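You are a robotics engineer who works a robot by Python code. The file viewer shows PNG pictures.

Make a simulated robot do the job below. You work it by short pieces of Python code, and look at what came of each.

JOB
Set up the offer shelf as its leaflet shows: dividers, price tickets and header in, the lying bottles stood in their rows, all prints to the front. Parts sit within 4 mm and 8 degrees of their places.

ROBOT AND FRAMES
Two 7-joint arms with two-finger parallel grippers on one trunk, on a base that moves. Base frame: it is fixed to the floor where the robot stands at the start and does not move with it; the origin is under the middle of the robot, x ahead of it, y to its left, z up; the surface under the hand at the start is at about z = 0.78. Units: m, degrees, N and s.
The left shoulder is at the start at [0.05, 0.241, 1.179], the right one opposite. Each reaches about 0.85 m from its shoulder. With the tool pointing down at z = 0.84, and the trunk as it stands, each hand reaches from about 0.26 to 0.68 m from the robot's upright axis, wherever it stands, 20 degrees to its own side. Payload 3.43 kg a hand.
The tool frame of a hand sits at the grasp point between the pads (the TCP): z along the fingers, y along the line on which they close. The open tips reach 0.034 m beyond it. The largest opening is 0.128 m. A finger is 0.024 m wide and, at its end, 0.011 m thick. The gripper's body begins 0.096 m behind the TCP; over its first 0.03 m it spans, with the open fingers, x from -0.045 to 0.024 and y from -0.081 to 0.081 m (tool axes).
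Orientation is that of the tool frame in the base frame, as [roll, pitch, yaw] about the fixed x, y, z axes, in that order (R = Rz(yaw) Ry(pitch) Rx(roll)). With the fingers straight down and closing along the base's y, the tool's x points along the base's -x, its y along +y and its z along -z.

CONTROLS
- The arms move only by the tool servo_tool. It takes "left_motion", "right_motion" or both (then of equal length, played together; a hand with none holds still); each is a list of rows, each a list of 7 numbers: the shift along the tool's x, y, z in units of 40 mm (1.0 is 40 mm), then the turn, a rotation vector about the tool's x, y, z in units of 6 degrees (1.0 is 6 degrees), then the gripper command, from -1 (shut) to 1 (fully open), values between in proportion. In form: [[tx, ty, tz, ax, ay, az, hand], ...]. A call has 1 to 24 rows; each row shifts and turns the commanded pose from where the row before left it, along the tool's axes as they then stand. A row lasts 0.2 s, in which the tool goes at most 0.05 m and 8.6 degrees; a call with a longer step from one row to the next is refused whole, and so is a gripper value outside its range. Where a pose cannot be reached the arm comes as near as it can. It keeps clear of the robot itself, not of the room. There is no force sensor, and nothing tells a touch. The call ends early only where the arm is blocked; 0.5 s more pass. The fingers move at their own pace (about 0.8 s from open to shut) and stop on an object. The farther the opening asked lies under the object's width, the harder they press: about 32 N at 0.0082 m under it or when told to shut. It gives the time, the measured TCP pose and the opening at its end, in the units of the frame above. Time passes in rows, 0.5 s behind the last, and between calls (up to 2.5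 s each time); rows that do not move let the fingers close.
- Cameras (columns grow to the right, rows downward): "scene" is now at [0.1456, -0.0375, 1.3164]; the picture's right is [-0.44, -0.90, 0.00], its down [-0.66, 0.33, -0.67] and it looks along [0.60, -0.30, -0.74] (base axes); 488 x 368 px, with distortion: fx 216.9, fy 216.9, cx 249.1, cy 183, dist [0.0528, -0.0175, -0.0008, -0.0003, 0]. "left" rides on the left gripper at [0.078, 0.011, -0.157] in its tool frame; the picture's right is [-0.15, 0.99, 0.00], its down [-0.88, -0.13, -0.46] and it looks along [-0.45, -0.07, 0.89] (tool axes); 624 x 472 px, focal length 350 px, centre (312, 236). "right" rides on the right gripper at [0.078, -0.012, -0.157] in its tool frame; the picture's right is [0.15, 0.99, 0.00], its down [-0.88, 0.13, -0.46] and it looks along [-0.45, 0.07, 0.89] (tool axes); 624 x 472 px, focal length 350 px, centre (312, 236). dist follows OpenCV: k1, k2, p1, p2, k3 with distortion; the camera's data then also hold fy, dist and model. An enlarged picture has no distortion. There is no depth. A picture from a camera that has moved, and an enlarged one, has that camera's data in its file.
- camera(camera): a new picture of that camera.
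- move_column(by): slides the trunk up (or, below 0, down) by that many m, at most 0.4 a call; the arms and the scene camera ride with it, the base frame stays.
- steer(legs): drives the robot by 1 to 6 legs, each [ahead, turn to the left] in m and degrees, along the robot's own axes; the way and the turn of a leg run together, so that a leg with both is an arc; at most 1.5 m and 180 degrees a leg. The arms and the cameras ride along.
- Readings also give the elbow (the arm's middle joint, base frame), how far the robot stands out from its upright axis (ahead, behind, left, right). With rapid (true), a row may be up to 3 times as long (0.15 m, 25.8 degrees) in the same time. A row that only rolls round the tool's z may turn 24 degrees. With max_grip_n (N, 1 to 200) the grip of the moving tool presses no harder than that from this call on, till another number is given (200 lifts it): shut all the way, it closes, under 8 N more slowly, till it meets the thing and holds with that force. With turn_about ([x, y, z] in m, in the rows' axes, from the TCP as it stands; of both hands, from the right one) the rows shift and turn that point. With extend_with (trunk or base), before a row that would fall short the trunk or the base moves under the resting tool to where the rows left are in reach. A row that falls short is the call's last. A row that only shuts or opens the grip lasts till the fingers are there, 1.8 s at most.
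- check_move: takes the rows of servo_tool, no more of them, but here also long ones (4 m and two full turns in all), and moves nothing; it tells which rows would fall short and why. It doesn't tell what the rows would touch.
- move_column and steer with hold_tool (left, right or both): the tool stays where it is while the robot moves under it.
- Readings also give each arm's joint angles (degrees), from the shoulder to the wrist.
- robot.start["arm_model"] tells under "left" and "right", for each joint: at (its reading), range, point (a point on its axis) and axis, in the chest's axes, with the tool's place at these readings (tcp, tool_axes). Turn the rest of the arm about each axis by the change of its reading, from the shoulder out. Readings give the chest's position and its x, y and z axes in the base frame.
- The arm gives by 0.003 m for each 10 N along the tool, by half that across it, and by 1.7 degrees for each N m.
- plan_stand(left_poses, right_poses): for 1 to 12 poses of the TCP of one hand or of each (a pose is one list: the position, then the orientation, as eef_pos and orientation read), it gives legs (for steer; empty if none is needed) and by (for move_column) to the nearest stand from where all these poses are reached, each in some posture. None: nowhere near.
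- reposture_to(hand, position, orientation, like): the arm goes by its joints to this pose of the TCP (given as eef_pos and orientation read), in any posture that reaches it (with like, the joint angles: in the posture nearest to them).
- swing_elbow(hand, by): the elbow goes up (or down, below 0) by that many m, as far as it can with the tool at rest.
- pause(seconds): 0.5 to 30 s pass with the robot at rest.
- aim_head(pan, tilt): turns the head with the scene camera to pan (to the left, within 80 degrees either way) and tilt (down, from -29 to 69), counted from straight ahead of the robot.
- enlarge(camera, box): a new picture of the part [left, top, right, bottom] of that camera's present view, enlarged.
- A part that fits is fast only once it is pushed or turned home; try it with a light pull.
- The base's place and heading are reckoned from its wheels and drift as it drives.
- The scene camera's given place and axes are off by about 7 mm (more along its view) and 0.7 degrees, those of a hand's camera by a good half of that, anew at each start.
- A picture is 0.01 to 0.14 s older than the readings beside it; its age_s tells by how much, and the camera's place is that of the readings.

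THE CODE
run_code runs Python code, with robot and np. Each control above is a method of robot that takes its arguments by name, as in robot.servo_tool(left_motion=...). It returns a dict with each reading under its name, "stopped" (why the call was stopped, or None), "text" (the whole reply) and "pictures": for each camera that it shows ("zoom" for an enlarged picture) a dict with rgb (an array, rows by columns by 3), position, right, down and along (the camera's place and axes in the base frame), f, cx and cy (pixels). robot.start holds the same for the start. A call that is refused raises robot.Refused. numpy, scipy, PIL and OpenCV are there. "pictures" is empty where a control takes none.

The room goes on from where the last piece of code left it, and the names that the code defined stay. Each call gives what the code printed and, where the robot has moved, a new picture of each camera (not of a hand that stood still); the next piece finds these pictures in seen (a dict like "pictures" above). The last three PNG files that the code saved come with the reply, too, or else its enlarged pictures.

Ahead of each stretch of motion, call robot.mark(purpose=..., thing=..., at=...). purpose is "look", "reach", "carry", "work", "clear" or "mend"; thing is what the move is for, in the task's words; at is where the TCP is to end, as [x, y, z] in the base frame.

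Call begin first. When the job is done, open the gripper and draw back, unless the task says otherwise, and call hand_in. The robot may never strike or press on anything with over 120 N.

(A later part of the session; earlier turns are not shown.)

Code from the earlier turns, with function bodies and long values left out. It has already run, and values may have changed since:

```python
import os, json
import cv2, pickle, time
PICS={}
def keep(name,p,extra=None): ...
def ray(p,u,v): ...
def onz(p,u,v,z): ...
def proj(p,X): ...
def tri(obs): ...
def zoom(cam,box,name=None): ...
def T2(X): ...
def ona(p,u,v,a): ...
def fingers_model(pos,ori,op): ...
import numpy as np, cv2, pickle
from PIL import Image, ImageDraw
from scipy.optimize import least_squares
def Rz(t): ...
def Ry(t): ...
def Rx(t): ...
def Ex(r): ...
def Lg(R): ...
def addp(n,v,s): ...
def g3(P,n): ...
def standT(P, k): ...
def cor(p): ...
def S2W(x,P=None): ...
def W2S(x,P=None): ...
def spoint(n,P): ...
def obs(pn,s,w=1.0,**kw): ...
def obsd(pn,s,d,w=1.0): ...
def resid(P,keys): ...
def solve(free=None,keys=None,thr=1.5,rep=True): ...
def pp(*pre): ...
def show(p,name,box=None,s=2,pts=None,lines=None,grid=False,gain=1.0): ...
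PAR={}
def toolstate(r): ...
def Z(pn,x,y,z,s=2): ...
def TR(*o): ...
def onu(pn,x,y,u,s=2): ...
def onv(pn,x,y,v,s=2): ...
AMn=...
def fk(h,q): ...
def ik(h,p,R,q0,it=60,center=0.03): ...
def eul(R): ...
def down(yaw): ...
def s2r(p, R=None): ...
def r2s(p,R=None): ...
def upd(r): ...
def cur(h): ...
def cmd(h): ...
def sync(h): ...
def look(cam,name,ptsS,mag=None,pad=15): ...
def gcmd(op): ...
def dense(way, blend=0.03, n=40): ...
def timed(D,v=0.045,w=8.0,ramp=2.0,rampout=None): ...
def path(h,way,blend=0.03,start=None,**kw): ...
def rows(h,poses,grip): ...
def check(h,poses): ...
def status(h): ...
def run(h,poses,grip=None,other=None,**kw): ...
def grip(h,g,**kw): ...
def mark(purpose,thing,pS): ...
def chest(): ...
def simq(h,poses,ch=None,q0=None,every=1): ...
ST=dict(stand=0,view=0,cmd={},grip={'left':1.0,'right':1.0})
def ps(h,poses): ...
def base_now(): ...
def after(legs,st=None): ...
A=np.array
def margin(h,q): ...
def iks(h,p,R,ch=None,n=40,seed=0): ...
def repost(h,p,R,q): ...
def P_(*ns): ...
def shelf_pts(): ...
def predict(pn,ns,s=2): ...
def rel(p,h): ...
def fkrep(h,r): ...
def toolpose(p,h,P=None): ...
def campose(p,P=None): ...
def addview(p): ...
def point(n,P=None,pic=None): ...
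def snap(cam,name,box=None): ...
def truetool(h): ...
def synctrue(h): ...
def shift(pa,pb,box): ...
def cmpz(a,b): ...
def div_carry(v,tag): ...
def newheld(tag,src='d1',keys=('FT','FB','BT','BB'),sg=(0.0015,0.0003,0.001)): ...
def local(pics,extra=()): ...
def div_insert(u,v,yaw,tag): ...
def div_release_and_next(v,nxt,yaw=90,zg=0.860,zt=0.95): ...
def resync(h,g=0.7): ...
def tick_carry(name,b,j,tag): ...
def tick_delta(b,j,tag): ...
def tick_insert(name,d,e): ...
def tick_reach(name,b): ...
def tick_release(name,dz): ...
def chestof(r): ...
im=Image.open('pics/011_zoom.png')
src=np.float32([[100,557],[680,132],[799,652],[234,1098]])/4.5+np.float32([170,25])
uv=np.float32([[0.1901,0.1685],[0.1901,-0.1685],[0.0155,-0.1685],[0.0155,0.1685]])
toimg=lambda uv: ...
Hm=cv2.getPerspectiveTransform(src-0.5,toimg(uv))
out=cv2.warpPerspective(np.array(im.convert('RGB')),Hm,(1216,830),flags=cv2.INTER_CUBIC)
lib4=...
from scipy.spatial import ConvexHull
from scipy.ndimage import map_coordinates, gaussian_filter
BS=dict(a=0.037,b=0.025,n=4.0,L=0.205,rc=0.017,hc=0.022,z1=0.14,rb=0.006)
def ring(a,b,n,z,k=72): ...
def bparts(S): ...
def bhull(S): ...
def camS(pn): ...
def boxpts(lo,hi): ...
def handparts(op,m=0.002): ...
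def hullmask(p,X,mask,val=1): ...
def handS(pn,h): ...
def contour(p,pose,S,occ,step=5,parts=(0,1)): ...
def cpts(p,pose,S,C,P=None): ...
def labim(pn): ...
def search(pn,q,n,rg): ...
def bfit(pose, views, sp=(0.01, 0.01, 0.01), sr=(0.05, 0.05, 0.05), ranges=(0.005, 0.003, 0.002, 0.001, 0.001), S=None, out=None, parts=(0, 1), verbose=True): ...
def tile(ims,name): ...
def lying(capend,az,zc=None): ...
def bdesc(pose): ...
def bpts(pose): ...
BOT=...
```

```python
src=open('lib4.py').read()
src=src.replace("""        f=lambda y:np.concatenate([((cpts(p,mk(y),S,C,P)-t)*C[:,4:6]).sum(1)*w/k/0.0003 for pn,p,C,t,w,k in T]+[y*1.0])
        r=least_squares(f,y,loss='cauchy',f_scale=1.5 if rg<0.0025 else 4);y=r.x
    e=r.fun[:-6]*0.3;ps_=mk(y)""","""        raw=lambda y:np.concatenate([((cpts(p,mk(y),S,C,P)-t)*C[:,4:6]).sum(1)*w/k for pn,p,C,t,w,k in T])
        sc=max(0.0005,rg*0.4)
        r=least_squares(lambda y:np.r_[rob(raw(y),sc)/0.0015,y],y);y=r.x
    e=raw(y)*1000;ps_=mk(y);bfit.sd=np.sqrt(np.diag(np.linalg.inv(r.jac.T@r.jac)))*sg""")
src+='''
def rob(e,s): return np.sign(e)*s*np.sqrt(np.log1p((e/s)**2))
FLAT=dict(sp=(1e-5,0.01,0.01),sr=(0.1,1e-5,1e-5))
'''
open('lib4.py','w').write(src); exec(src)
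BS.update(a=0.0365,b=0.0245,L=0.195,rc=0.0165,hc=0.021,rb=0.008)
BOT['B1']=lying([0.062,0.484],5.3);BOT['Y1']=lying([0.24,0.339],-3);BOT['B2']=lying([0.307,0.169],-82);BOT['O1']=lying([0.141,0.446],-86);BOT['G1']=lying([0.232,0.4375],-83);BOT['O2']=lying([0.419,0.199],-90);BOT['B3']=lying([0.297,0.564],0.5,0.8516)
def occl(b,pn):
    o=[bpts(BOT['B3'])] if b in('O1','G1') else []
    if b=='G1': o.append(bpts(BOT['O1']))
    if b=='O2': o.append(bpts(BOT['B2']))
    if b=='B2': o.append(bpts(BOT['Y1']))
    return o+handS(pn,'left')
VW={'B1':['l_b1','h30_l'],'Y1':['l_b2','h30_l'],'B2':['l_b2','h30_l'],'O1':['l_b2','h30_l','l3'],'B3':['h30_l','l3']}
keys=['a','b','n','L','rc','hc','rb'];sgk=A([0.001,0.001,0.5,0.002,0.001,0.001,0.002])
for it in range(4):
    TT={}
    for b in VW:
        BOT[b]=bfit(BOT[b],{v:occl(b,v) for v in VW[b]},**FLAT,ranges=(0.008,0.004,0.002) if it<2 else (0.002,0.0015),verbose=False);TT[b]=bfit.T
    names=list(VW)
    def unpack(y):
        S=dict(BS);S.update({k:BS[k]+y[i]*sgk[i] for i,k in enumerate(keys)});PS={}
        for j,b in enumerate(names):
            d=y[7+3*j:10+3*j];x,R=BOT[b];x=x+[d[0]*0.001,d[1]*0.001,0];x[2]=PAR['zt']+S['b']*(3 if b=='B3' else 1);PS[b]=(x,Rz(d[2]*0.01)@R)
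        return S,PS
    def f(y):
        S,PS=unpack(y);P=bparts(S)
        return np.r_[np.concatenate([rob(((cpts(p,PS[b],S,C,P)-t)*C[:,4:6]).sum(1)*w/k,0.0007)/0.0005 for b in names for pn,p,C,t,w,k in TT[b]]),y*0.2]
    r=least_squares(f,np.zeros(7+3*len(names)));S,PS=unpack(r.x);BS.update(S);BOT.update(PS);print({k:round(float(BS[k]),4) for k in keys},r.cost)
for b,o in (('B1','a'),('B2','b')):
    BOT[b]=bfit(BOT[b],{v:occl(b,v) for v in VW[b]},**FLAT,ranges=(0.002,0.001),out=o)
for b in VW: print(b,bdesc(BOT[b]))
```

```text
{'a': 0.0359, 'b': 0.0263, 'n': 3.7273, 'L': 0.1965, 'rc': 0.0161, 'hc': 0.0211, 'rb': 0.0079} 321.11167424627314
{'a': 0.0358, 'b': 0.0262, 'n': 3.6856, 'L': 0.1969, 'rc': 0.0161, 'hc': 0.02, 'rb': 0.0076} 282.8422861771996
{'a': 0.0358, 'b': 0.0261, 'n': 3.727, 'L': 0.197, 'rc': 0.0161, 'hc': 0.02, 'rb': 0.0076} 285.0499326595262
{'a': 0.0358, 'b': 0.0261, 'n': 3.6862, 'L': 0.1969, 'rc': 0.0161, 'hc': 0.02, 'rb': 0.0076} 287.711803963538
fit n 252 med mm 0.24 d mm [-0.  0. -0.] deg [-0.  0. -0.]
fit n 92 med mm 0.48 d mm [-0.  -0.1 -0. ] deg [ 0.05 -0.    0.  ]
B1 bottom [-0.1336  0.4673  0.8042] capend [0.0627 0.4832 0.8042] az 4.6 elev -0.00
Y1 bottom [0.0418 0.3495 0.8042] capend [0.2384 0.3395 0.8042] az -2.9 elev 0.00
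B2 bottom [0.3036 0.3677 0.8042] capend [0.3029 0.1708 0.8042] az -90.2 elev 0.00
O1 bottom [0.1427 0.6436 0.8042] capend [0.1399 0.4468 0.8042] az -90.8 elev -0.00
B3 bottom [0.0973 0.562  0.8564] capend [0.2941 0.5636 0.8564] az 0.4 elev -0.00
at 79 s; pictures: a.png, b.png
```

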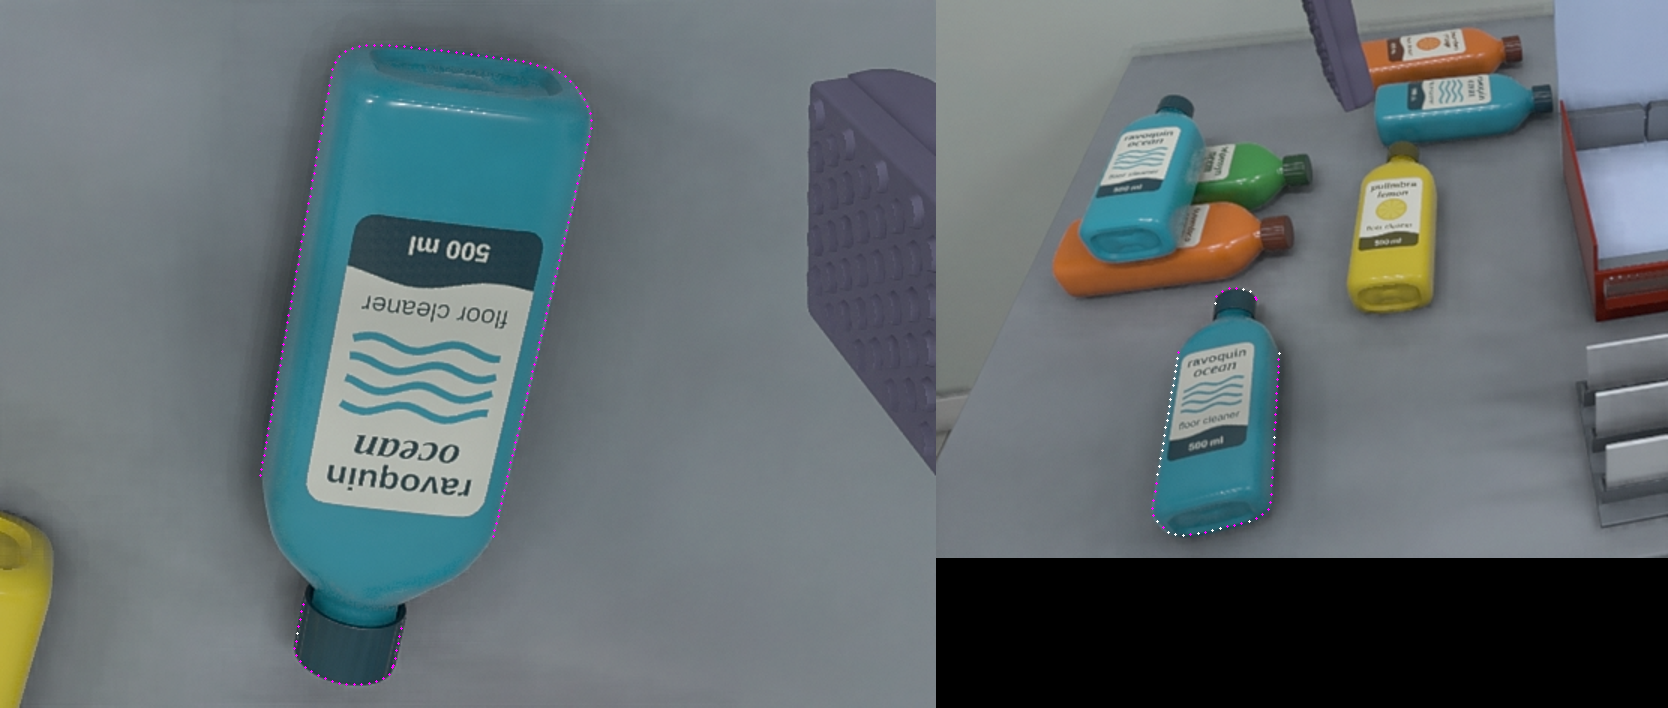

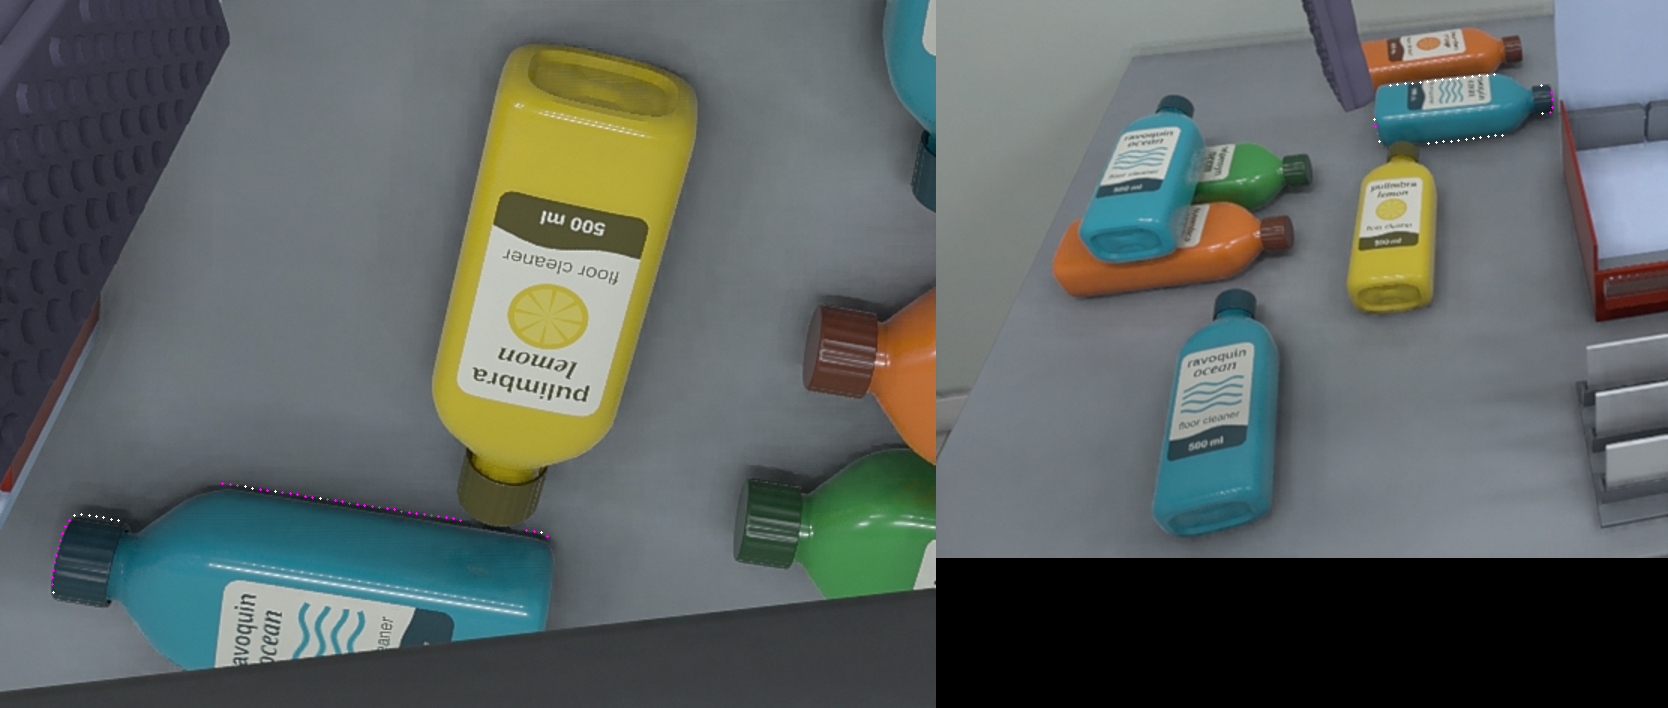

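```python
BS.update(b=0.025,L=0.1965); ZC=0.8042
for b in BOT:
    x,R=BOT[b]; az=np.degrees(np.arctan2(R[1,2],R[0,2]))
BOT['G1']=lying([0.2325,0.4378],-90,ZC);BOT['O2']=lying([0.419,0.199],-90,ZC)
BOT['Y2']=lying([0.234,-0.379],90,ZC);BOT['O3']=lying([0.148,-0.387],90,ZC);BOT['Y3']=lying([0.466,-0.505],-90,ZC);BOT['G2']=lying([0.296,-0.506],0,ZC+0.05)
lib5=r'''
def env(skip=()):
    E={'table':([-0.21,-0.7,0.70],[0.532,0.7,0.779]),'wall':([0.55,-2,0],[0.7,2,2]),'tray':([-0.011,-0.173,0.78],[0.21,0.173,0.895]),'panel':([0.2,-0.173,0.78],[0.211,0.173,1.07]),
       'hdr':([0.2,-0.135,1.07],[0.212,0.135,ST.get('hdrtop',1.096)]),'hstand':([0.31,-0.50,0.78],[0.37,-0.22,ST.get('hstop',0.87)]),'rack':([-0.18,-0.2,0.78],[-0.06,0.2,0.805])}
    for i in range(5):
        z=0.78+0.054*(i+1);u0=-0.172+0.029*i
        E['leaf%d'%i]=([u0,-0.675,0.78],[max(-0.015,0.025-0.02*i),-0.25,z])
    for b,po in BOT.items():
        if b in skip: continue
        x,R=po
        for nm,lo,hi in(('',[-BS['b'],-BS['a'],0],[BS['b'],BS['a'],0.155]),('s',[-0.021,-0.028,0.155],[0.021,0.028,0.168]),('c',[-0.016,-0.016,0.168],[0.016,0.016,BS['L']])):
            X=boxpts(lo,hi)@R.T+x;E[b+nm]=(X.min(0),X.max(0))
    E={k:v for k,v in E.items() if k not in skip}
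    return list(E),np.array([v[0] for v in E.values()],float),np.array([v[1] for v in E.values()],float)
def toolsph(op):
    S=[];N=[]
    for s in(1,-1):
        for z in(0.029,0.01):
            for x in(-0.007,0.007): S.append([x,s*(op/2+0.0055),z,0.006]);N.append('tip')
        for z in(-0.012,-0.035,-0.06,-0.085): S.append([0,s*(op/2+0.01),z,0.014]);N.append('finger')
    for y in np.linspace(-0.063,0.063,5):
        for x in(-0.027,0.006):
            for z in(-0.114,-0.135): S.append([x,y,z,0.021]);N.append('body')
    S+=[[0.082,0,-0.168,0.028],[0.05,0,-0.175,0.02],[0,0,-0.165,0.045],[0,0,-0.195,0.045]];N+=['cam','cam','flange','flange']
    return np.array(S),N
BSPH=np.array([[x,y,z,0.013] for x in(-0.012,0.012) for y in(-0.023,0,0.023) for z in(0.011,0.045,0.08,0.11,0.14)])
def sdist(X,r,E):
    d=np.maximum(E[1][None]-X[:,None],X[:,None]-E[2][None]);return np.linalg.norm(np.maximum(d,0),axis=-1)+np.minimum(d.max(-1),0)-r[:,None]
def armsph(h,q,ch):
    c,Rc=ch;x,R,P,Ax=fk(h,q);P=P@Rc.T+c;Ax=Ax@Rc.T;S=[];N=[]
    for t in np.linspace(0,1,6): S.append([*(P[1]+(P[3]-P[1])*t),0.068]);N.append('upper')
    for t in np.linspace(0.2,0.9,6): S.append([*(P[3]+(P[5]-P[3])*t),0.056-0.018*t]);N.append('fore')
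    for s in(-1,1): S.append([*(P[5]+Ax[5]*s*0.022),0.042]);N.append('wrist')
    return np.array(S),N,c+Rc@x,Rc@R,P
def standch(u,v,hd,z=1.178): return np.array([u,v,z]),Rz(np.radians(hd))
def evalq(h,qs,ch,E,op=0.05,G=None,held=None,tips=True):
    # smallest clearances of arm, hand, held bottle and against the robot's own trunk and head
    TS,TN=toolsph(op);best={};c,Rc=ch
    if not tips: k=[i for i,n in enumerate(TN) if n!='tip'];TS=TS[k];TN=[TN[i] for i in k]
    def put(k,v,w):
        if k not in best or v<best[k][0]: best[k]=(round(float(v),4),w)
    for i,q in enumerate(qs):
        S,N,x,R,P=armsph(h,q,ch);d=sdist(S[:,:3],S[:,3],E);a,b=np.unravel_index(d.argmin(),d.shape);put('arm',d[a,b],(N[a],E[0][b],i))
        X=TS[:,:3]@R.T+x;d=sdist(X,TS[:,3],E);a,b=np.unravel_index(d.argmin(),d.shape);put('hand',d[a,b],(TN[a],E[0][b],i))
        Y=(np.r_[X,S[8:,:3]]-c)@Rc;rr=np.r_[TS[:,3],S[8:,3]]
        d=sdist(Y,rr,(None,np.array([[-0.15,-0.17,-0.45],[-0.05,-0.08,0.0]]),np.array([[0.12,0.17,0.07],[0.2,0.08,0.24]])));put('self',d.min(),i)
        if G is not None and (held is None or held[0]<=i<held[1]):
            Rb=R@G[1].T;xb=x-Rb@G[0];d=sdist(BSPH[:,:3]@Rb.T+xb,BSPH[:,3],E);a,b=np.unravel_index(d.argmin(),d.shape);put('held',d[a,b],(E[0][b],i))
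        m=margin(h,q);put('jm',m.min(),(int(m.argmin())+1,i))
        put('ext',0.611-np.linalg.norm(P[5]-P[1]),i)
    return best
def follow(h,poses,q0,ch):
    c,Rc=ch;q=q0;qs=[];em=0
    for p,R in poses:
        q,e=ik(h,Rc.T@(p-c),Rc.T@R,q,center=0,it=12);qs.append(q);em=max(em,e)
    return qs,em
def grasp(phi,psi=0,top=True,xc=-0.001,zc=0.023):
    f=np.radians(phi);z=np.array([np.sin(f),0,-np.cos(f)]);x=np.array([np.cos(f),0,np.sin(f)])
    p=np.array([0,0,BS['L']-BS['hc']/2])-(Rz(np.radians(psi))@(x*xc+z*zc))
    if not top: x=-x
    return p,Rz(np.radians(psi))@np.c_[x,np.cross(z,x),z]
def toolof(po,G): return po[0]+po[1]@G[0],po[1]@G[1]
def erect(po,th,slide=0,lift=0):
    x,R=po;e=x+R[:,0]*BS['b'];R2=R@Ry(-np.radians(th));return e+R[:,2]*slide+[0,0,lift]-R2[:,0]*BS['b'],R2
def slot(rank,lane): return np.array([0.1595-0.0567*rank,(1.5-lane)*0.0851,PAR['zfl']]),np.eye(3)
def swivels(h,p,R,ch,n=9):
    # IK seeds round the elbow circle, both wrist branches
    c,Rc=ch;out=[];s=1 if h=='left' else 1
    for j1 in np.radians([40,70,100,130,155]):
        for j2 in np.radians([25,60,110]):
            for w in(1,-1):
                for j7 in(-1.5,1.5):
                    q,e=ik(h,Rc.T@(p-c),Rc.T@R,np.array([j1,j2,-j1,1.2,w*1.6,-w*1.3,j7]),it=30,center=0)
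                    if e<5e-4 and all(np.abs(q-o).max()>0.25 for o in out): out.append(q)
    return out
'''
open('lib5.py','w').write(lib5); exec(lib5)
def bottle_plan(b,G,rank,lane,via=(),th=50,slide=0.0,zc=0.915,pre=0.07):
    po=BOT[b];g=toolof(po,G);sl=slot(rank,lane)
    app=[(g[0]-g[1][:,2]*pre*0.5+[0,0,pre*0.5],g[1]),g]
    er=[toolof(erect(po,t,slide*t/th),G) for t in np.linspace(0,th,6)[1:]]
    pp_=(A([sl[0][0]-0.004,sl[0][1],zc-0.01]),np.eye(3))
    car=[toolof(v,G) for v in via]+[toolof(pp_,G)]
    return app,er,car,toolof(sl,G)
t=time.time();ch=standch(-0.425,-0.35,72)
for tilt in (0,20,35):
    Rh=Rx(np.radians(tilt))@down(90)
    for nm,p in(('pick',A([0.34,-0.36,0.866])),('pre',A([0.206,0,1.20]))):
        Q=swivels('right',p,Rh,ch);E=env(['hstand'])
        res=[(evalq('right',[q],ch,E,0.02),q) for q in Q];res.sort(key=lambda r:-min(r[0]['jm'][0]/500,r[0]['arm'][0]))
        print(tilt,nm,Rh[:,2].round(2),len(Q))
        for e,q in res[:2]: print('   ',np.degrees(q).round(0),e)
print(time.time()-t)
```

```text
0 pick [ 0.  0. -1.] 14
    [ 20. 105. -61.  69. 122. -60. -59.] {'arm': (0.0862, ('upper', 'leaf4', 0)), 'hand': (0.052, ('tip', 'table', 0)), 'self': (0.4166, 0), 'jm': (41.6238, (2, 0)), 'ext': (0.0851, 0)}
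    [ 44. 103. -75.  69. -69.  66. 125.] {'arm': (0.0766, ('upper', 'leaf4', 0)), 'hand': (0.052, ('tip', 'table', 0)), 'self': (0.4181, 0), 'jm': (44.003, (2, 0)), 'ext': (0.0851, 0)}
0 pre [ 0.  0. -1.] 6
    [ 130.   37. -132.   31.  119. -108.  -30.] {'arm': (0.109, ('upper', 'leaf4', 0)), 'hand': (0.0695, ('tip', 'hdr', 0)), 'self': (0.3631, 0), 'jm': (6.5446, (6, 0)), 'ext': (0.013, 0)}
    [ 129.   37. -130.   31.  -63.  109.  150.] {'arm': (0.1086, ('upper', 'leaf4', 0)), 'hand': (0.0696, ('tip', 'hdr', 0)), 'self': (0.3634, 0), 'jm': (6.0673, (6, 0)), 'ext': (0.0128, 0)}
20 pick [ 0.    0.34 -0.94] 14
    [ 61. 108. -96.  67. -45.  57. 103.] {'arm': (0.0755, ('upper', 'leaf4', 0)), 'hand': (0.0514, ('tip', 'table', 0)), 'self': (0.427, 0), 'jm': (38.7187, (2, 0)), 'ext': (0.0793, 0)}
    [ 16. 109. -76.  67. -13.  50.  87.] {'arm': (0.0919, ('upper', 'leaf4', 0)), 'hand': (0.0513, ('tip', 'table', 0)), 'self': (0.4261, 0), 'jm': (37.6083, (2, 0)), 'ext': (0.0794, 0)}
20 pre [ 0.    0.34 -0.94] 13
    [-29. 129.  32.  62. 129. -84. -22.] {'arm': (0.1093, ('upper', 'leaf4', 0)), 'hand': (0.069, ('tip', 'hdr', 0)), 'self': (0.349, 0), 'jm': (18.1903, (2, 0)), 'ext': (0.0667, 0)}
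    [ 143.   57. -129.   62.  116.  -90.  -18.] {'arm': (0.1024, ('upper', 'leaf4', 0)), 'hand': (0.069, ('tip', 'hdr', 0)), 'self': (0.3525, 0), 'jm': (17.7847, (3, 0)), 'ext': (0.0666, 0)}
35 pick [ 0.    0.57 -0.82] 17
    [ 27. 106. -92.  61.  10.  56.  67.] {'arm': (0.0847, ('upper', 'leaf4', 0)), 'hand': (0.0533, ('tip', 'table', 0)), 'self': (0.4364, 0), 'jm': (40.6462, (2, 0)), 'ext': (0.0646, 0)}
    [  61.  108. -107.   61.  -14.   57.   79.] {'arm': (0.0744, ('upper', 'leaf4', 0)), 'hand': (0.0532, ('tip', 'table', 0)), 'self': (0.4351, 0), 'jm': (38.9008, (2, 0)), 'ext': (0.0645, 0)}
35 pre [ 0.    0.57 -0.82] 15
    [ 136.   72. -109.   77.  105.  -83.  -13.] {'arm': (0.0887, ('upper', 'leaf4', 0)), 'hand': (0.0708, ('tip', 'hdr', 0)), 'self': (0.348, 0), 'jm': (31.7699, (6, 0)), 'ext': (0.1073, 0)}
    [-16. 117.  27.  76. 125. -70. -19.] {'arm': (0.1021, ('upper', 'leaf4', 0)), 'hand': (0.071, ('tip', 'hdr', 0)), 'self': (0.3427, 0), 'jm': (29.9068, (2, 0)), 'ext': (0.1071, 0)}
3.385382652282715
at 79 s; pictures: none, as the robot has not moved
```

```python
def coarse(way,start,blend=0.04,v=0.05,w=10):
    return timed(dense([start]+list(way),blend,n=8),v=v,w=w,ramp=0.01)
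def score(e,em):
    if em>0.002: return -10-em
    return min(e['jm'][0]/20,e['arm'][0]/0.04,e['hand'][0]/0.015,e['self'][0]/0.05,e['ext'][0]/0.025,e.get('held',(1,))[0]/0.008)
def fullposes(b,G,rank,lane,via,**kw):
    app,er,car,pl=bottle_plan(b,G,rank,lane,via,**kw)
    P=app+er;n0=len(P);P+=coarse(car,er[-1]);n1=len(P);P+=[pl]
    return P,n0,n1
def search_b(h,b,rank,lane,via,ch,phis=(55,70,85),psis=(0,),tops=(True,),show_n=3,skip=(),qlist=None,**kw):
    E=env([b,*skip]);res=[]
    for phi in phis:
        for psi in psis:
            for top in tops:
                G=grasp(phi,psi,top);P,n0,n1=fullposes(b,G,rank,lane,via,**kw)
                for q0 in (swivels(h,*P[0],ch) if qlist is None else qlist(P[0])):
                    e=evalq(h,[q0],ch,E,tips=False)
                    if score(e,0)<0: continue
                    qs,em=follow(h,P,q0,ch);e=evalq(h,qs,ch,E,0.045,G,(n0,n1),tips=False);res.append((score(e,em),phi,psi,top,q0,qs[-1],e))
    res.sort(key=lambda r:-r[0])
    seen_=set()
    for r in res:
        if r[1:4] in seen_: continue
        seen_.add(r[1:4]);print(b,round(r[0],2),r[1:4],np.degrees(r[4]).round(0),np.degrees(r[5]).round(0),r[6])
        if len(seen_)>=show_n: break
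    return res
def up(u,v,z,yaw=0,pitch=0): return (A([u,v,z]),Rz(np.radians(yaw))@Ry(np.radians(pitch)))
ST['hdrtop']=1.165;ST['hstop']=0.81
t=time.time();ch=standch(-0.425,-0.35,72)
r=search_b('right','Y3',0,0,[up(0.33,-0.33,0.90,-60,10),up(0.10,-0.25,0.92,-10),up(0.10,0.09,0.92)],ch,phis=(60,80),psis=(-20,20))
r=search_b('right','G2',0,1,[up(0.11,-0.42,0.91,0,10),up(0.11,-0.2,0.92),up(0.12,0.0,0.92)],ch,phis=(60,75,88),psis=(0,15))
r=search_b('right','O3',0,3,[up(0.13,-0.42,0.89,60,10),up(0.12,-0.2,0.92)],ch,phis=(55,70,85),psis=(0,),skip=['G2'])
print(time.time()-t)
```

```text
Y3 -10.15 (80, 20, True) [  84.  110. -107.   46.  118.  -55.  -91.] [-65. 146.  36. 102.  33. -89. -47.] {'arm': (0.031, ('wrist', 'hdr', 9)), 'hand': (0.0139, ('body', 'leaf4', 16)), 'self': (0.1043, 19), 'jm': (1.1459, (6, 10)), 'ext': (0.0134, 1), 'held': (-0.0098, ('tray', 16))}
G2 -10.18 (75, 0, True) [ 116.  113.  -95.   56.   75. -114. -166.] [ -65.  146.   40.  103.   51. -103.  -42.] {'arm': (-0.0709, ('upper', 'leaf4', 9)), 'hand': (0.0472, ('finger', 'panel', 20)), 'self': (0.1068, 14), 'jm': (1.1459, (6, 0)), 'ext': (0.0526, 0), 'held': (0.008, ('tray', 19))}
G2 -10.19 (75, 15, True) [-65.  65.  89.  44. -98. 112.   2.] [ -65.  145.   35.  110. -140.   99.  139.] {'arm': (-0.0421, ('upper', 'leaf4', 4)), 'hand': (0.0208, ('finger', 'hdr', 13)), 'self': (0.1391, 16), 'jm': (1.1459, (1, 0)), 'ext': (0.0311, 0), 'held': (-0.0174, ('panel', 13))}
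G2 -10.24 (88, 15, True) [ 104.  130.  -89.   71.   92.  -97. -166.] [  23.   28.  -30.  106.  -52.  -94. -110.] {'arm': (-0.0922, ('upper', 'leaf3', 4)), 'hand': (0.0002, ('flange', 'leaf4', 13)), 'self': (0.1049, 15), 'jm': (1.1459, (2, 3)), 'ext': (0.0908, 1), 'held': (-0.0182, ('panel', 14))}
O3 -10.09 (55, 0, True) [ 60. 100. -83. 112. -97. 102.  -5.] [ -36.  126.   21.  133. -120.   97.  140.] {'arm': (-0.0868, ('upper', 'leaf4', 12)), 'hand': (0.0218, ('cam', 'tray', 1)), 'self': (0.1259, 16), 'jm': (1.1459, (2, 5)), 'ext': (0.2171, 6), 'held': (0.008, ('tray', 18))}
O3 -10.29 (85, 0, True) [ 90. 130. -99. 122. -97.  87. -26.] [ -47.  133.  -39.  143.  163.  109. -171.] {'arm': (-0.0459, ('wrist', 'leaf4', 19)), 'hand': (-0.0028, ('flange', 'leaf4', 19)), 'self': (0.1684, 19), 'jm': (1.1459, (2, 3)), 'ext': (0.1707, 6), 'held': (-0.0077, ('panel', 18))}
O3 -10.29 (70, 0, True) [  6. 126. -54. 119. -76.  56. -15.] [ -25.  146.  -49.  143.  163.   71. -171.] {'arm': (0.0159, ('wrist', 'leaf4', 19)), 'hand': (-0.0082, ('finger', 'panel', 18)), 'self': (0.2035, 19), 'jm': (1.1459, (2, 5)), 'ext': (0.2074, 6), 'held': (-0.0102, ('panel', 18))}
26.517940044403076
at 79 s; pictures: none, as the robot has not moved
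```

```python
print(os.cpu_count())
lib6=r'''
def skew(a): return np.array([[0,-a[2],a[1]],[a[2],0,-a[0]],[-a[1],a[0],0]])
for h in AMn: AMn[h]['K']=[skew(a) for a in AMn[h]['ax']];AMn[h]['K2']=[k@k for k in AMn[h]['K']]
def bfk(h,q):
    m=AMn[h];N=len(q);R=np.broadcast_to(np.eye(3),(N,3,3));t=np.zeros((N,3));P=np.empty((N,7,3));Ax=np.empty((N,7,3));d=q-m['at'];s=np.sin(d);c=1-np.cos(d)
    for i in range(7):
        P[:,i]=R@m['pt'][i]+t;Ax[:,i]=R@m['ax'][i]
        R=R@(np.eye(3)+s[:,i,None,None]*m['K'][i]+c[:,i,None,None]*m['K2'][i]);t=P[:,i]-R@m['pt'][i]
    return R@m['tcp']+t,R@m['R'],P,Ax
def blog(R):
    v=0.5*np.stack([R[:,2,1]-R[:,1,2],R[:,0,2]-R[:,2,0],R[:,1,0]-R[:,0,1]],1);s=np.linalg.norm(v,axis=1);c=(np.trace(R,axis1=1,axis2=2)-1)/2
    return v*(np.arctan2(s,c)/np.maximum(s,1e-9))[:,None]
def bik(h,p,R,q,it=3):
    lo,hi=AMn[h]['rg'].T;lo=lo+0.02;hi=hi-0.02;I=2e-4*np.eye(6)
    for k in range(it+1):
        x,Rc,P,Ax=bfk(h,q);e=np.concatenate([p-x,0.3*blog(R@Rc.transpose(0,2,1))],1)
        if k==it: break
        J=np.concatenate([np.cross(Ax,x[:,None]-P),0.3*Ax],2).transpose(0,2,1)
        dq=(J.transpose(0,2,1)@np.linalg.solve(J@J.transpose(0,2,1)+I,e[...,None]))[...,0]
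        b=((q<=lo+1e-6)&(dq<0))|((q>=hi-1e-6)&(dq>0));r=b.any(1)
        if r.any():
            Jw=J[r]*(~b[r])[:,None,:];dq[r]=(Jw.transpose(0,2,1)@np.linalg.solve(Jw@Jw.transpose(0,2,1)+I,e[r][...,None]))[...,0]
        dq*=np.minimum(1,0.5/(np.abs(dq).max(1)+1e-9))[:,None];q=np.clip(q+dq,lo,hi)
    return q,np.linalg.norm(e,axis=1),P,Ax,x,Rc
SEEDS=np.array([[j1,j2,j3,1.2,w*1.6,-w*1.3,j7] for j1,j2,j3 in np.radians([[50,30,-40],[85,40,-85],[120,30,-115],[140,40,-135],[90,100,-100],[30,110,-60],[-20,115,10]]) for w in(1,-1) for j7 in(-1.5,1.5)])
SELF=(None,np.array([[-0.15,-0.17,-0.45],[-0.05,-0.08,0.0]]),np.array([[0.12,0.17,0.07],[0.2,0.08,0.24]]))
def batch(h,P,stands,E,seeds=SEEDS):
    # P: poses; stands: (u,v,heading,z). Returns for each stand the best score, its terms, start and end joints
    stands=np.array(stands,float);ns=len(stands);si=np.repeat(np.arange(ns),len(seeds));q=np.tile(seeds,(ns,1))
    C=stands[:,[0,1,3]];RC=np.array([Rz(np.radians(a)) for a in stands[:,2]]);lo,hi=AMn[h]['rg'].T
    big=[i for i,n in enumerate(E[0]) if n[-1] not in 'sc' or n[0] not in 'BYGO'];Eb=(None,E[1][big],E[2][big])
    terms=np.full((len(q),4),9.);q0=None
    for k,(p,R) in enumerate(P):
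        c=C[si];Rc=RC[si];q,e,Pj,Ax,x,Rt=bik(h,np.einsum('ni,nij->nj',p-c,Rc),Rc.transpose(0,2,1)@R,q,it=22 if k==0 else 4)
        if k==0: q0=q.copy()
        jm=np.degrees(np.minimum(q-lo,hi-q).min(1));ext=0.611-np.linalg.norm(Pj[:,5]-Pj[:,1],axis=1)
        ok=(e<0.002)&(jm>1.5)
        si,q,q0,terms,Pj,Ax,x,Rt,jm,ext,c,Rc=[a[ok] for a in(si,q,q0,terms,Pj,Ax,x,Rt,jm,ext,c,Rc)]
        if len(q)==0: return {}
        ts=np.array([0,0.35,0.7,1]);tf=np.array([0.3,0.55,0.8]);rr=np.r_[[0.068]*4,0.056-0.018*tf,0.042,0.042]
        S=np.concatenate([Pj[:,1,None]+(Pj[:,3]-Pj[:,1])[:,None]*ts[:,None],Pj[:,3,None]+(Pj[:,5]-Pj[:,3])[:,None]*tf[:,None],Pj[:,5,None]+Ax[:,5,None]*np.array([0.022,-0.022])[:,None]],1)
        Sw=np.einsum('nij,nkj->nki',Rc,S)+c[:,None];arm=sdist(Sw.reshape(-1,3),np.tile(rr,len(q)),Eb).min(1).reshape(len(q),-1).min(1)
        Hh=np.concatenate([S[:,5:],x[:,None]+np.einsum('nij,kj->nki',Rt,np.array([[0.082,0,-0.168],[-0.01,0.06,-0.125],[-0.01,-0.06,-0.125],[0,0,0]]))],1)
        sf=sdist(Hh.reshape(-1,3),np.tile(np.r_[rr[5:],0.028,0.035,0.035,0.05],len(q)),SELF).min(1).reshape(len(q),-1).min(1)
        terms=np.minimum(terms,np.c_[jm/20,arm/0.04,sf/0.05,ext/0.025])
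        ok=terms.min(1)>0;si,q,q0,terms=si[ok],q[ok],q0[ok],terms[ok]
        if len(q)==0: return {}
    sc=terms.min(1);out={}
    for i in np.argsort(sc): out[int(si[i])]=(sc[i],terms[i],q0[i],q[i])
    return out
def handclear(P,E,G,n0,n1,op=0.045):
    TS,TN=toolsph(op);k=[i for i,n in enumerate(TN) if n!='tip'];TS=TS[k];TN=[TN[i] for i in k];a=(9,);b=(9,)
    for i,(x,R) in enumerate(P):
        d=sdist(TS[:,:3]@R.T+x,TS[:,3],E);j=np.unravel_index(d.argmin(),d.shape);a=min(a,(round(float(d[j]),3),TN[j[0]],E[0][j[1]],i))
        if n0<=i<n1:
            Rb=R@G[1].T;d=sdist(BSPH[:,:3]@Rb.T+x-Rb@G[0],BSPH[:,3],E);j=np.unravel_index(d.argmin(),d.shape);b=min(b,(round(float(d[j]),3),E[0][j[1]],i))
    return a,b
def scan(h,b,rank,lane,via,stands,phis,psis,tops=(True,False),skip=(),**kw):
    E=env([b,*skip]);best={}
    for phi in phis:
        for psi in psis:
            for top in tops:
                G=grasp(phi,psi,top);P,n0,n1=fullposes(b,G,rank,lane,via,**kw);hc=handclear(P,E,G,n0,n1)
                if hc[0][0]<0.005: print('  hand',b,phi,psi,top,hc[0]);continue
                for i,r in batch(h,P,stands,E).items():
                    if i not in best or r[0]>best[i][0]: best[i]=(*r,(phi,psi,top))
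    return best
def report(best,stands,n=8):
    print(len(best),'stands work')
    for i in sorted(best,key=lambda i:-best[i][0])[:n]: r=best[i];print('  ',stands[i],round(r[0],2),r[1].round(1),r[4],np.degrees(r[2]).round(0),np.degrees(r[3]).round(0))
'''
open('lib6.py','w').write(lib6); exec(lib6)
SR=[(u,v,hd,1.225) for u in(-0.42,-0.47,-0.53) for v in(-0.55,-0.42,-0.3,-0.18,-0.06,0.06) for hd in(0,20,40,60,80)]
t=time.time();RES={}
RES['O3']=scan('right','O3',0,3,[up(0.12,-0.42,0.90,60,10),up(0.11,-0.22,0.93)],SR,(55,70),(0,22),skip=['G2']);report(RES['O3'],SR);print(time.time()-t)
RES['G2']=scan('right','G2',0,1,[up(0.11,-0.42,0.92,0,10),up(0.11,-0.2,0.93),up(0.12,0.0,0.93)],SR,(55,70,85),(0,22));report(RES['G2'],SR);print(time.time()-t)
```

```text
2
  hand O3 55 22 True (-0.002, 'cam', 'panel', 0)
25 stands work
   (-0.53, -0.3, 40, 1.225) 0.67 [0.7 0.8 3.6 1.8] (55, 0, False) [  94.   37. -133.   58.   97.  -87.  -32.] [ 101.   34. -118.   96.   43.  -84.  113.]
   (-0.53, -0.42, 40, 1.225) 0.66 [0.7 1.4 3.3 1.2] (70, 0, False) [  96.   29. -134.   50.  110.  -80.  -35.] [  89.   10. -115.   68.   30.  -87.  114.]
   (-0.53, -0.55, 60, 1.225) 0.65 [0.7 1.4 4.3 1.4] (70, 0, False) [  95.   45. -128.   52.  106.  -83.  -26.] [  91.   17. -123.   55.   40.  -85.  116.]
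   (-0.53, -0.18, 20, 1.225) 0.64 [0.7 0.9 2.9 0.6] (70, 0, False) [  93.   31. -126.   51.   98.  -78.  -51.] [  81.   28. -102.   98.    9.  -86.  104.]
   (-0.47, -0.42, 40, 1.225) 0.6 [0.6 0.7 2.7 1.5] (55, 0, False) [  91.   21. -129.   52.  102.  -93.  -23.] [  98.   11. -117.   77.   51.  -86.  114.]
   (-0.42, -0.06, 0, 1.225) 0.59 [0.6 0.8 1.9 1.4] (55, 0, False) [  94.   16. -131.   62.   87.  -82.  -43.] [ 100.   23. -114.  113.   33.  -76.  108.]
   (-0.42, -0.18, 0, 1.225) 0.55 [0.8 0.6 1.4 1. ] (55, 0, False) [  90.   -1. -128.   49.   92.  -88.  -40.] [ 101.   -0. -114.   96.   43.  -77.  112.]
   (-0.47, -0.3, 20, 1.225) 0.54 [0.5 0.6 2.2 0.7] (55, 0, False) [  90.    5. -135.   43.  104.  -89.  -36.] [ 102.    2. -120.   83.   51.  -78.  114.]
3.7768967151641846
  hand G2 85 0 False (-0.009, 'cam', 'leaf4', 7)
  hand G2 85 22 False (-0.015, 'cam', 'leaf4', 12)
0 stands work
6.131486415863037
at 79 s; pictures: none, as the robot has not moved
```

```python
t=time.time()
SL=[(u,v,hd,z) for u in(-0.42,-0.47,-0.53) for v in(0.5,0.38,0.26,0.14,0.02) for hd in(0,-20,-40,-60,-80) for z in(1.225,1.1)]
RES['Y2']=scan('right','Y2',0,0,[up(0.13,-0.42,0.90,60,10),up(0.11,-0.22,0.93),up(0.10,0.09,0.93)],SR,(55,70),(0,22),skip=['G2']);report(RES['Y2'],SR,5)
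RES['Y3']=scan('right','Y3',0,0,[up(0.33,-0.36,0.90,-60,10),up(0.11,-0.30,0.93,-10),up(0.10,0.09,0.93)],SR,(35,45,60),(0,22));report(RES['Y3'],SR,5)
RES['B1']=scan('left','B1',2,2,[up(-0.06,0.36,0.90,0,10),up(-0.04,0.0,0.92)],SL,(55,70,85),(0,-22));report(RES['B1'],SL,5);print(time.time()-t)
RES['Y1']=scan('left','Y1',1,0,[up(0.07,0.32,0.89,0,10),up(0.08,0.18,0.92)],SL,(70,85),(0,-22));report(RES['Y1'],SL,5)
RES['B3']=scan('left','B3',0,2,[up(0.1,0.5,0.93,0,10),up(0.09,0.0,0.93)],SL,(70,85),(0,-22));report(RES['B3'],SL,5);print(time.time()-t)
```

```text
hand Y2 55 0 True (0.001, 'cam', 'panel', 0)
0 stands work
  hand Y3 35 0 True (0.0, 'body', 'wall', 0)
  hand Y3 35 0 False (0.0, 'body', 'wall', 0)
  hand Y3 45 0 True (0.0, 'body', 'wall', 0)
  hand Y3 45 0 False (0.0, 'body', 'wall', 0)
  hand Y3 60 0 True (0.0, 'body', 'wall', 0)
  hand Y3 60 0 False (0.0, 'body', 'wall', 0)
0 stands work
  hand B1 55 0 True (-0.006, 'finger', 'B3', 1)
  hand B1 55 0 False (-0.006, 'finger', 'B3', 1)
  hand B1 55 -22 True (-0.022, 'finger', 'B3', 1)
  hand B1 55 -22 False (-0.033, 'body', 'B3', 1)
  hand B1 70 -22 True (-0.005, 'body', 'B3', 1)
  hand B1 70 -22 False (-0.011, 'body', 'B3', 1)
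0 stands work
10.487413167953491
16 stands work
   (-0.47, 0.5, -40, 1.1) 0.64 [0.6 3.3 1.9 1.3] (85, -22, True) [  92.   42.  -93.   47.  112.  -80. -141.] [  99.    9. -115.   91.   17.  -94.  -66.]
   (-0.42, 0.5, -40, 1.225) 0.5 [0.5 2.4 1.6 2. ] (85, -22, False) [ 47.  32. -21.  63.  58. -93.  41.] [ 43.   4. -68.  84. -43. -86.  82.]
   (-0.42, 0.5, -40, 1.1) 0.41 [0.7 3.2 1.4 0.4] (70, -22, False) [  93.   33. -104.   29.  -50.   93. -152.] [ 117.    1. -122.   94. -131.   84.  -61.]
   (-0.42, 0.38, -40, 1.1) 0.4 [0.4 2.9 0.7 0.8] (70, 0, False) [ 100.   37. -117.   38.  123. -101.   35.] [ 123.    1. -125.  102.   66. -100.  134.]
   (-0.42, 0.38, -20, 1.225) 0.33 [0.3 3.2 1.2 0.6] (85, -22, True) [  84.   27. -105.   44.  122.  -67. -154.] [  86.   -4. -123.   95.    2.  -96.  -57.]
0 stands work
19.811094522476196
at 79 s; pictures: none, as the robot has not moved
```

```python
t=time.time()
RES['O1']=scan('left','O1',1,3,[up(0.1,0.48,0.90,-60,10),up(0.04,0.25,0.93),up(0.04,-0.1,0.93)],SL,(45,60,75),(0,-22),skip=['B3','Y1']);report(RES['O1'],SL,5)
RES['G1']=scan('left','G1',1,1,[up(0.16,0.48,0.90,-60,10),up(0.05,0.25,0.93),up(0.05,0.07,0.93)],SL,(45,60,75),(0,-22),skip=['B3','Y1']);report(RES['G1'],SL,5);print(time.time()-t)
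RES['B2']=scan('left','B2',1,2,[up(0.26,0.35,0.90,-60,10),up(0.06,0.27,0.93),up(0.04,0.0,0.93)],SL,(70,88),(0,-22,20),skip=['B3','Y1']);report(RES['B2'],SL,5)
RES['O2']=scan('left','O2',1,3,[up(0.33,0.36,0.90,-60,10),up(0.06,0.27,0.93),up(0.04,-0.1,0.93)],SL,(70,88),(0,20),skip=['B3','Y1','B2']);report(RES['O2'],SL,5);print(time.time()-t)
```

```text
11 stands work
   (-0.53, 0.14, -20, 1.225) 0.49 [0.5 1.4 2.3 0.7] (45, 0, True) [  79.   31. -108.   47. -116.   95.  -49.] [  87.  -13.  -92.   47. -136.   80.   85.]
   (-0.47, 0.02, -20, 1.1) 0.39 [0.4 1.4 1.1 0.6] (45, 0, True) [ 114.   57. -136.   84. -108.   97.  -47.] [ 125.    8. -115.   92. -101.   79.  104.]
   (-0.47, 0.14, -20, 1.1) 0.36 [0.4 1.4 1.1 1.7] (45, 0, True) [ 107.   42. -128.   81. -100.  103.  -37.] [ 115.  -14. -111.   59. -100.   81.   93.]
   (-0.42, 0.02, 0, 1.1) 0.35 [0.4 1.4 0.4 0.3] (45, 0, True) [ 103.   30. -124.   74. -105.   97.  -49.] [ 123.  -15. -106.   80. -100.   76.   98.]
   (-0.53, 0.26, -40, 1.225) 0.24 [0.2 1.3 2.5 0.5] (45, 0, False) [  92.   46. -134.   66.   86.  -91.  -30.] [  92.  -11. -112.   30.   65.  -76.   89.]
  hand G1 45 -22 False (0.002, 'body', 'B2', 1)
11 stands work
   (-0.47, 0.26, -20, 1.1) 0.51 [0.5 1.7 0.8 0.5] (60, 0, True) [ 101.   15. -136.   32.  -74.   93.  -60.] [ 121.   -8. -118.   84. -113.   83.  114.]
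   (-0.42, 0.38, -40, 1.1) 0.41 [0.4 0.4 0.9 2.5] (45, 0, True) [ 104.   31. -132.   60.  -83.  107.  -30.] [ 121.   -3. -119.   71.  -94.   87.  108.]
   (-0.47, 0.38, -40, 1.1) 0.38 [0.4 1.8 1.1 2. ] (60, 0, False) [ 109.   36. -137.   55.  104.  -95.  -41.] [ 115.   -2. -121.   73.   68.  -90.  112.]
   (-0.42, 0.26, -20, 1.1) 0.34 [0.6 0.3 0.5 1.5] (45, 0, True) [  99.   15. -128.   48.  -90.  104.  -44.] [ 124.   -6. -112.   83.  -96.   82.  106.]
   (-0.42, 0.14, -20, 1.1) 0.34 [0.5 0.3 0.4 1.6] (45, 0, True) [ 106.   32. -134.   65.  -93.   97.  -45.] [ 130.   14. -114.  110. -100.   81.  113.]
20.76439905166626
  hand B2 70 20 True (-0.035, 'flange', 'panel', 0)
  hand B2 70 20 False (-0.035, 'flange', 'panel', 0)
  hand B2 88 20 True (-0.036, 'flange', 'panel', 0)
  hand B2 88 20 False (-0.036, 'flange', 'panel', 0)
0 stands work
  hand O2 70 20 True (-0.012, 'body', 'leaf4', 26)
  hand O2 70 20 False (-0.009, 'body', 'leaf4', 26)
  hand O2 88 20 True (-0.012, 'body', 'leaf3', 26)
  hand O2 88 20 False (-0.012, 'body', 'leaf4', 26)
0 stands work
27.6275577545166
at 79 s; pictures: none, as the robot has not moved
```

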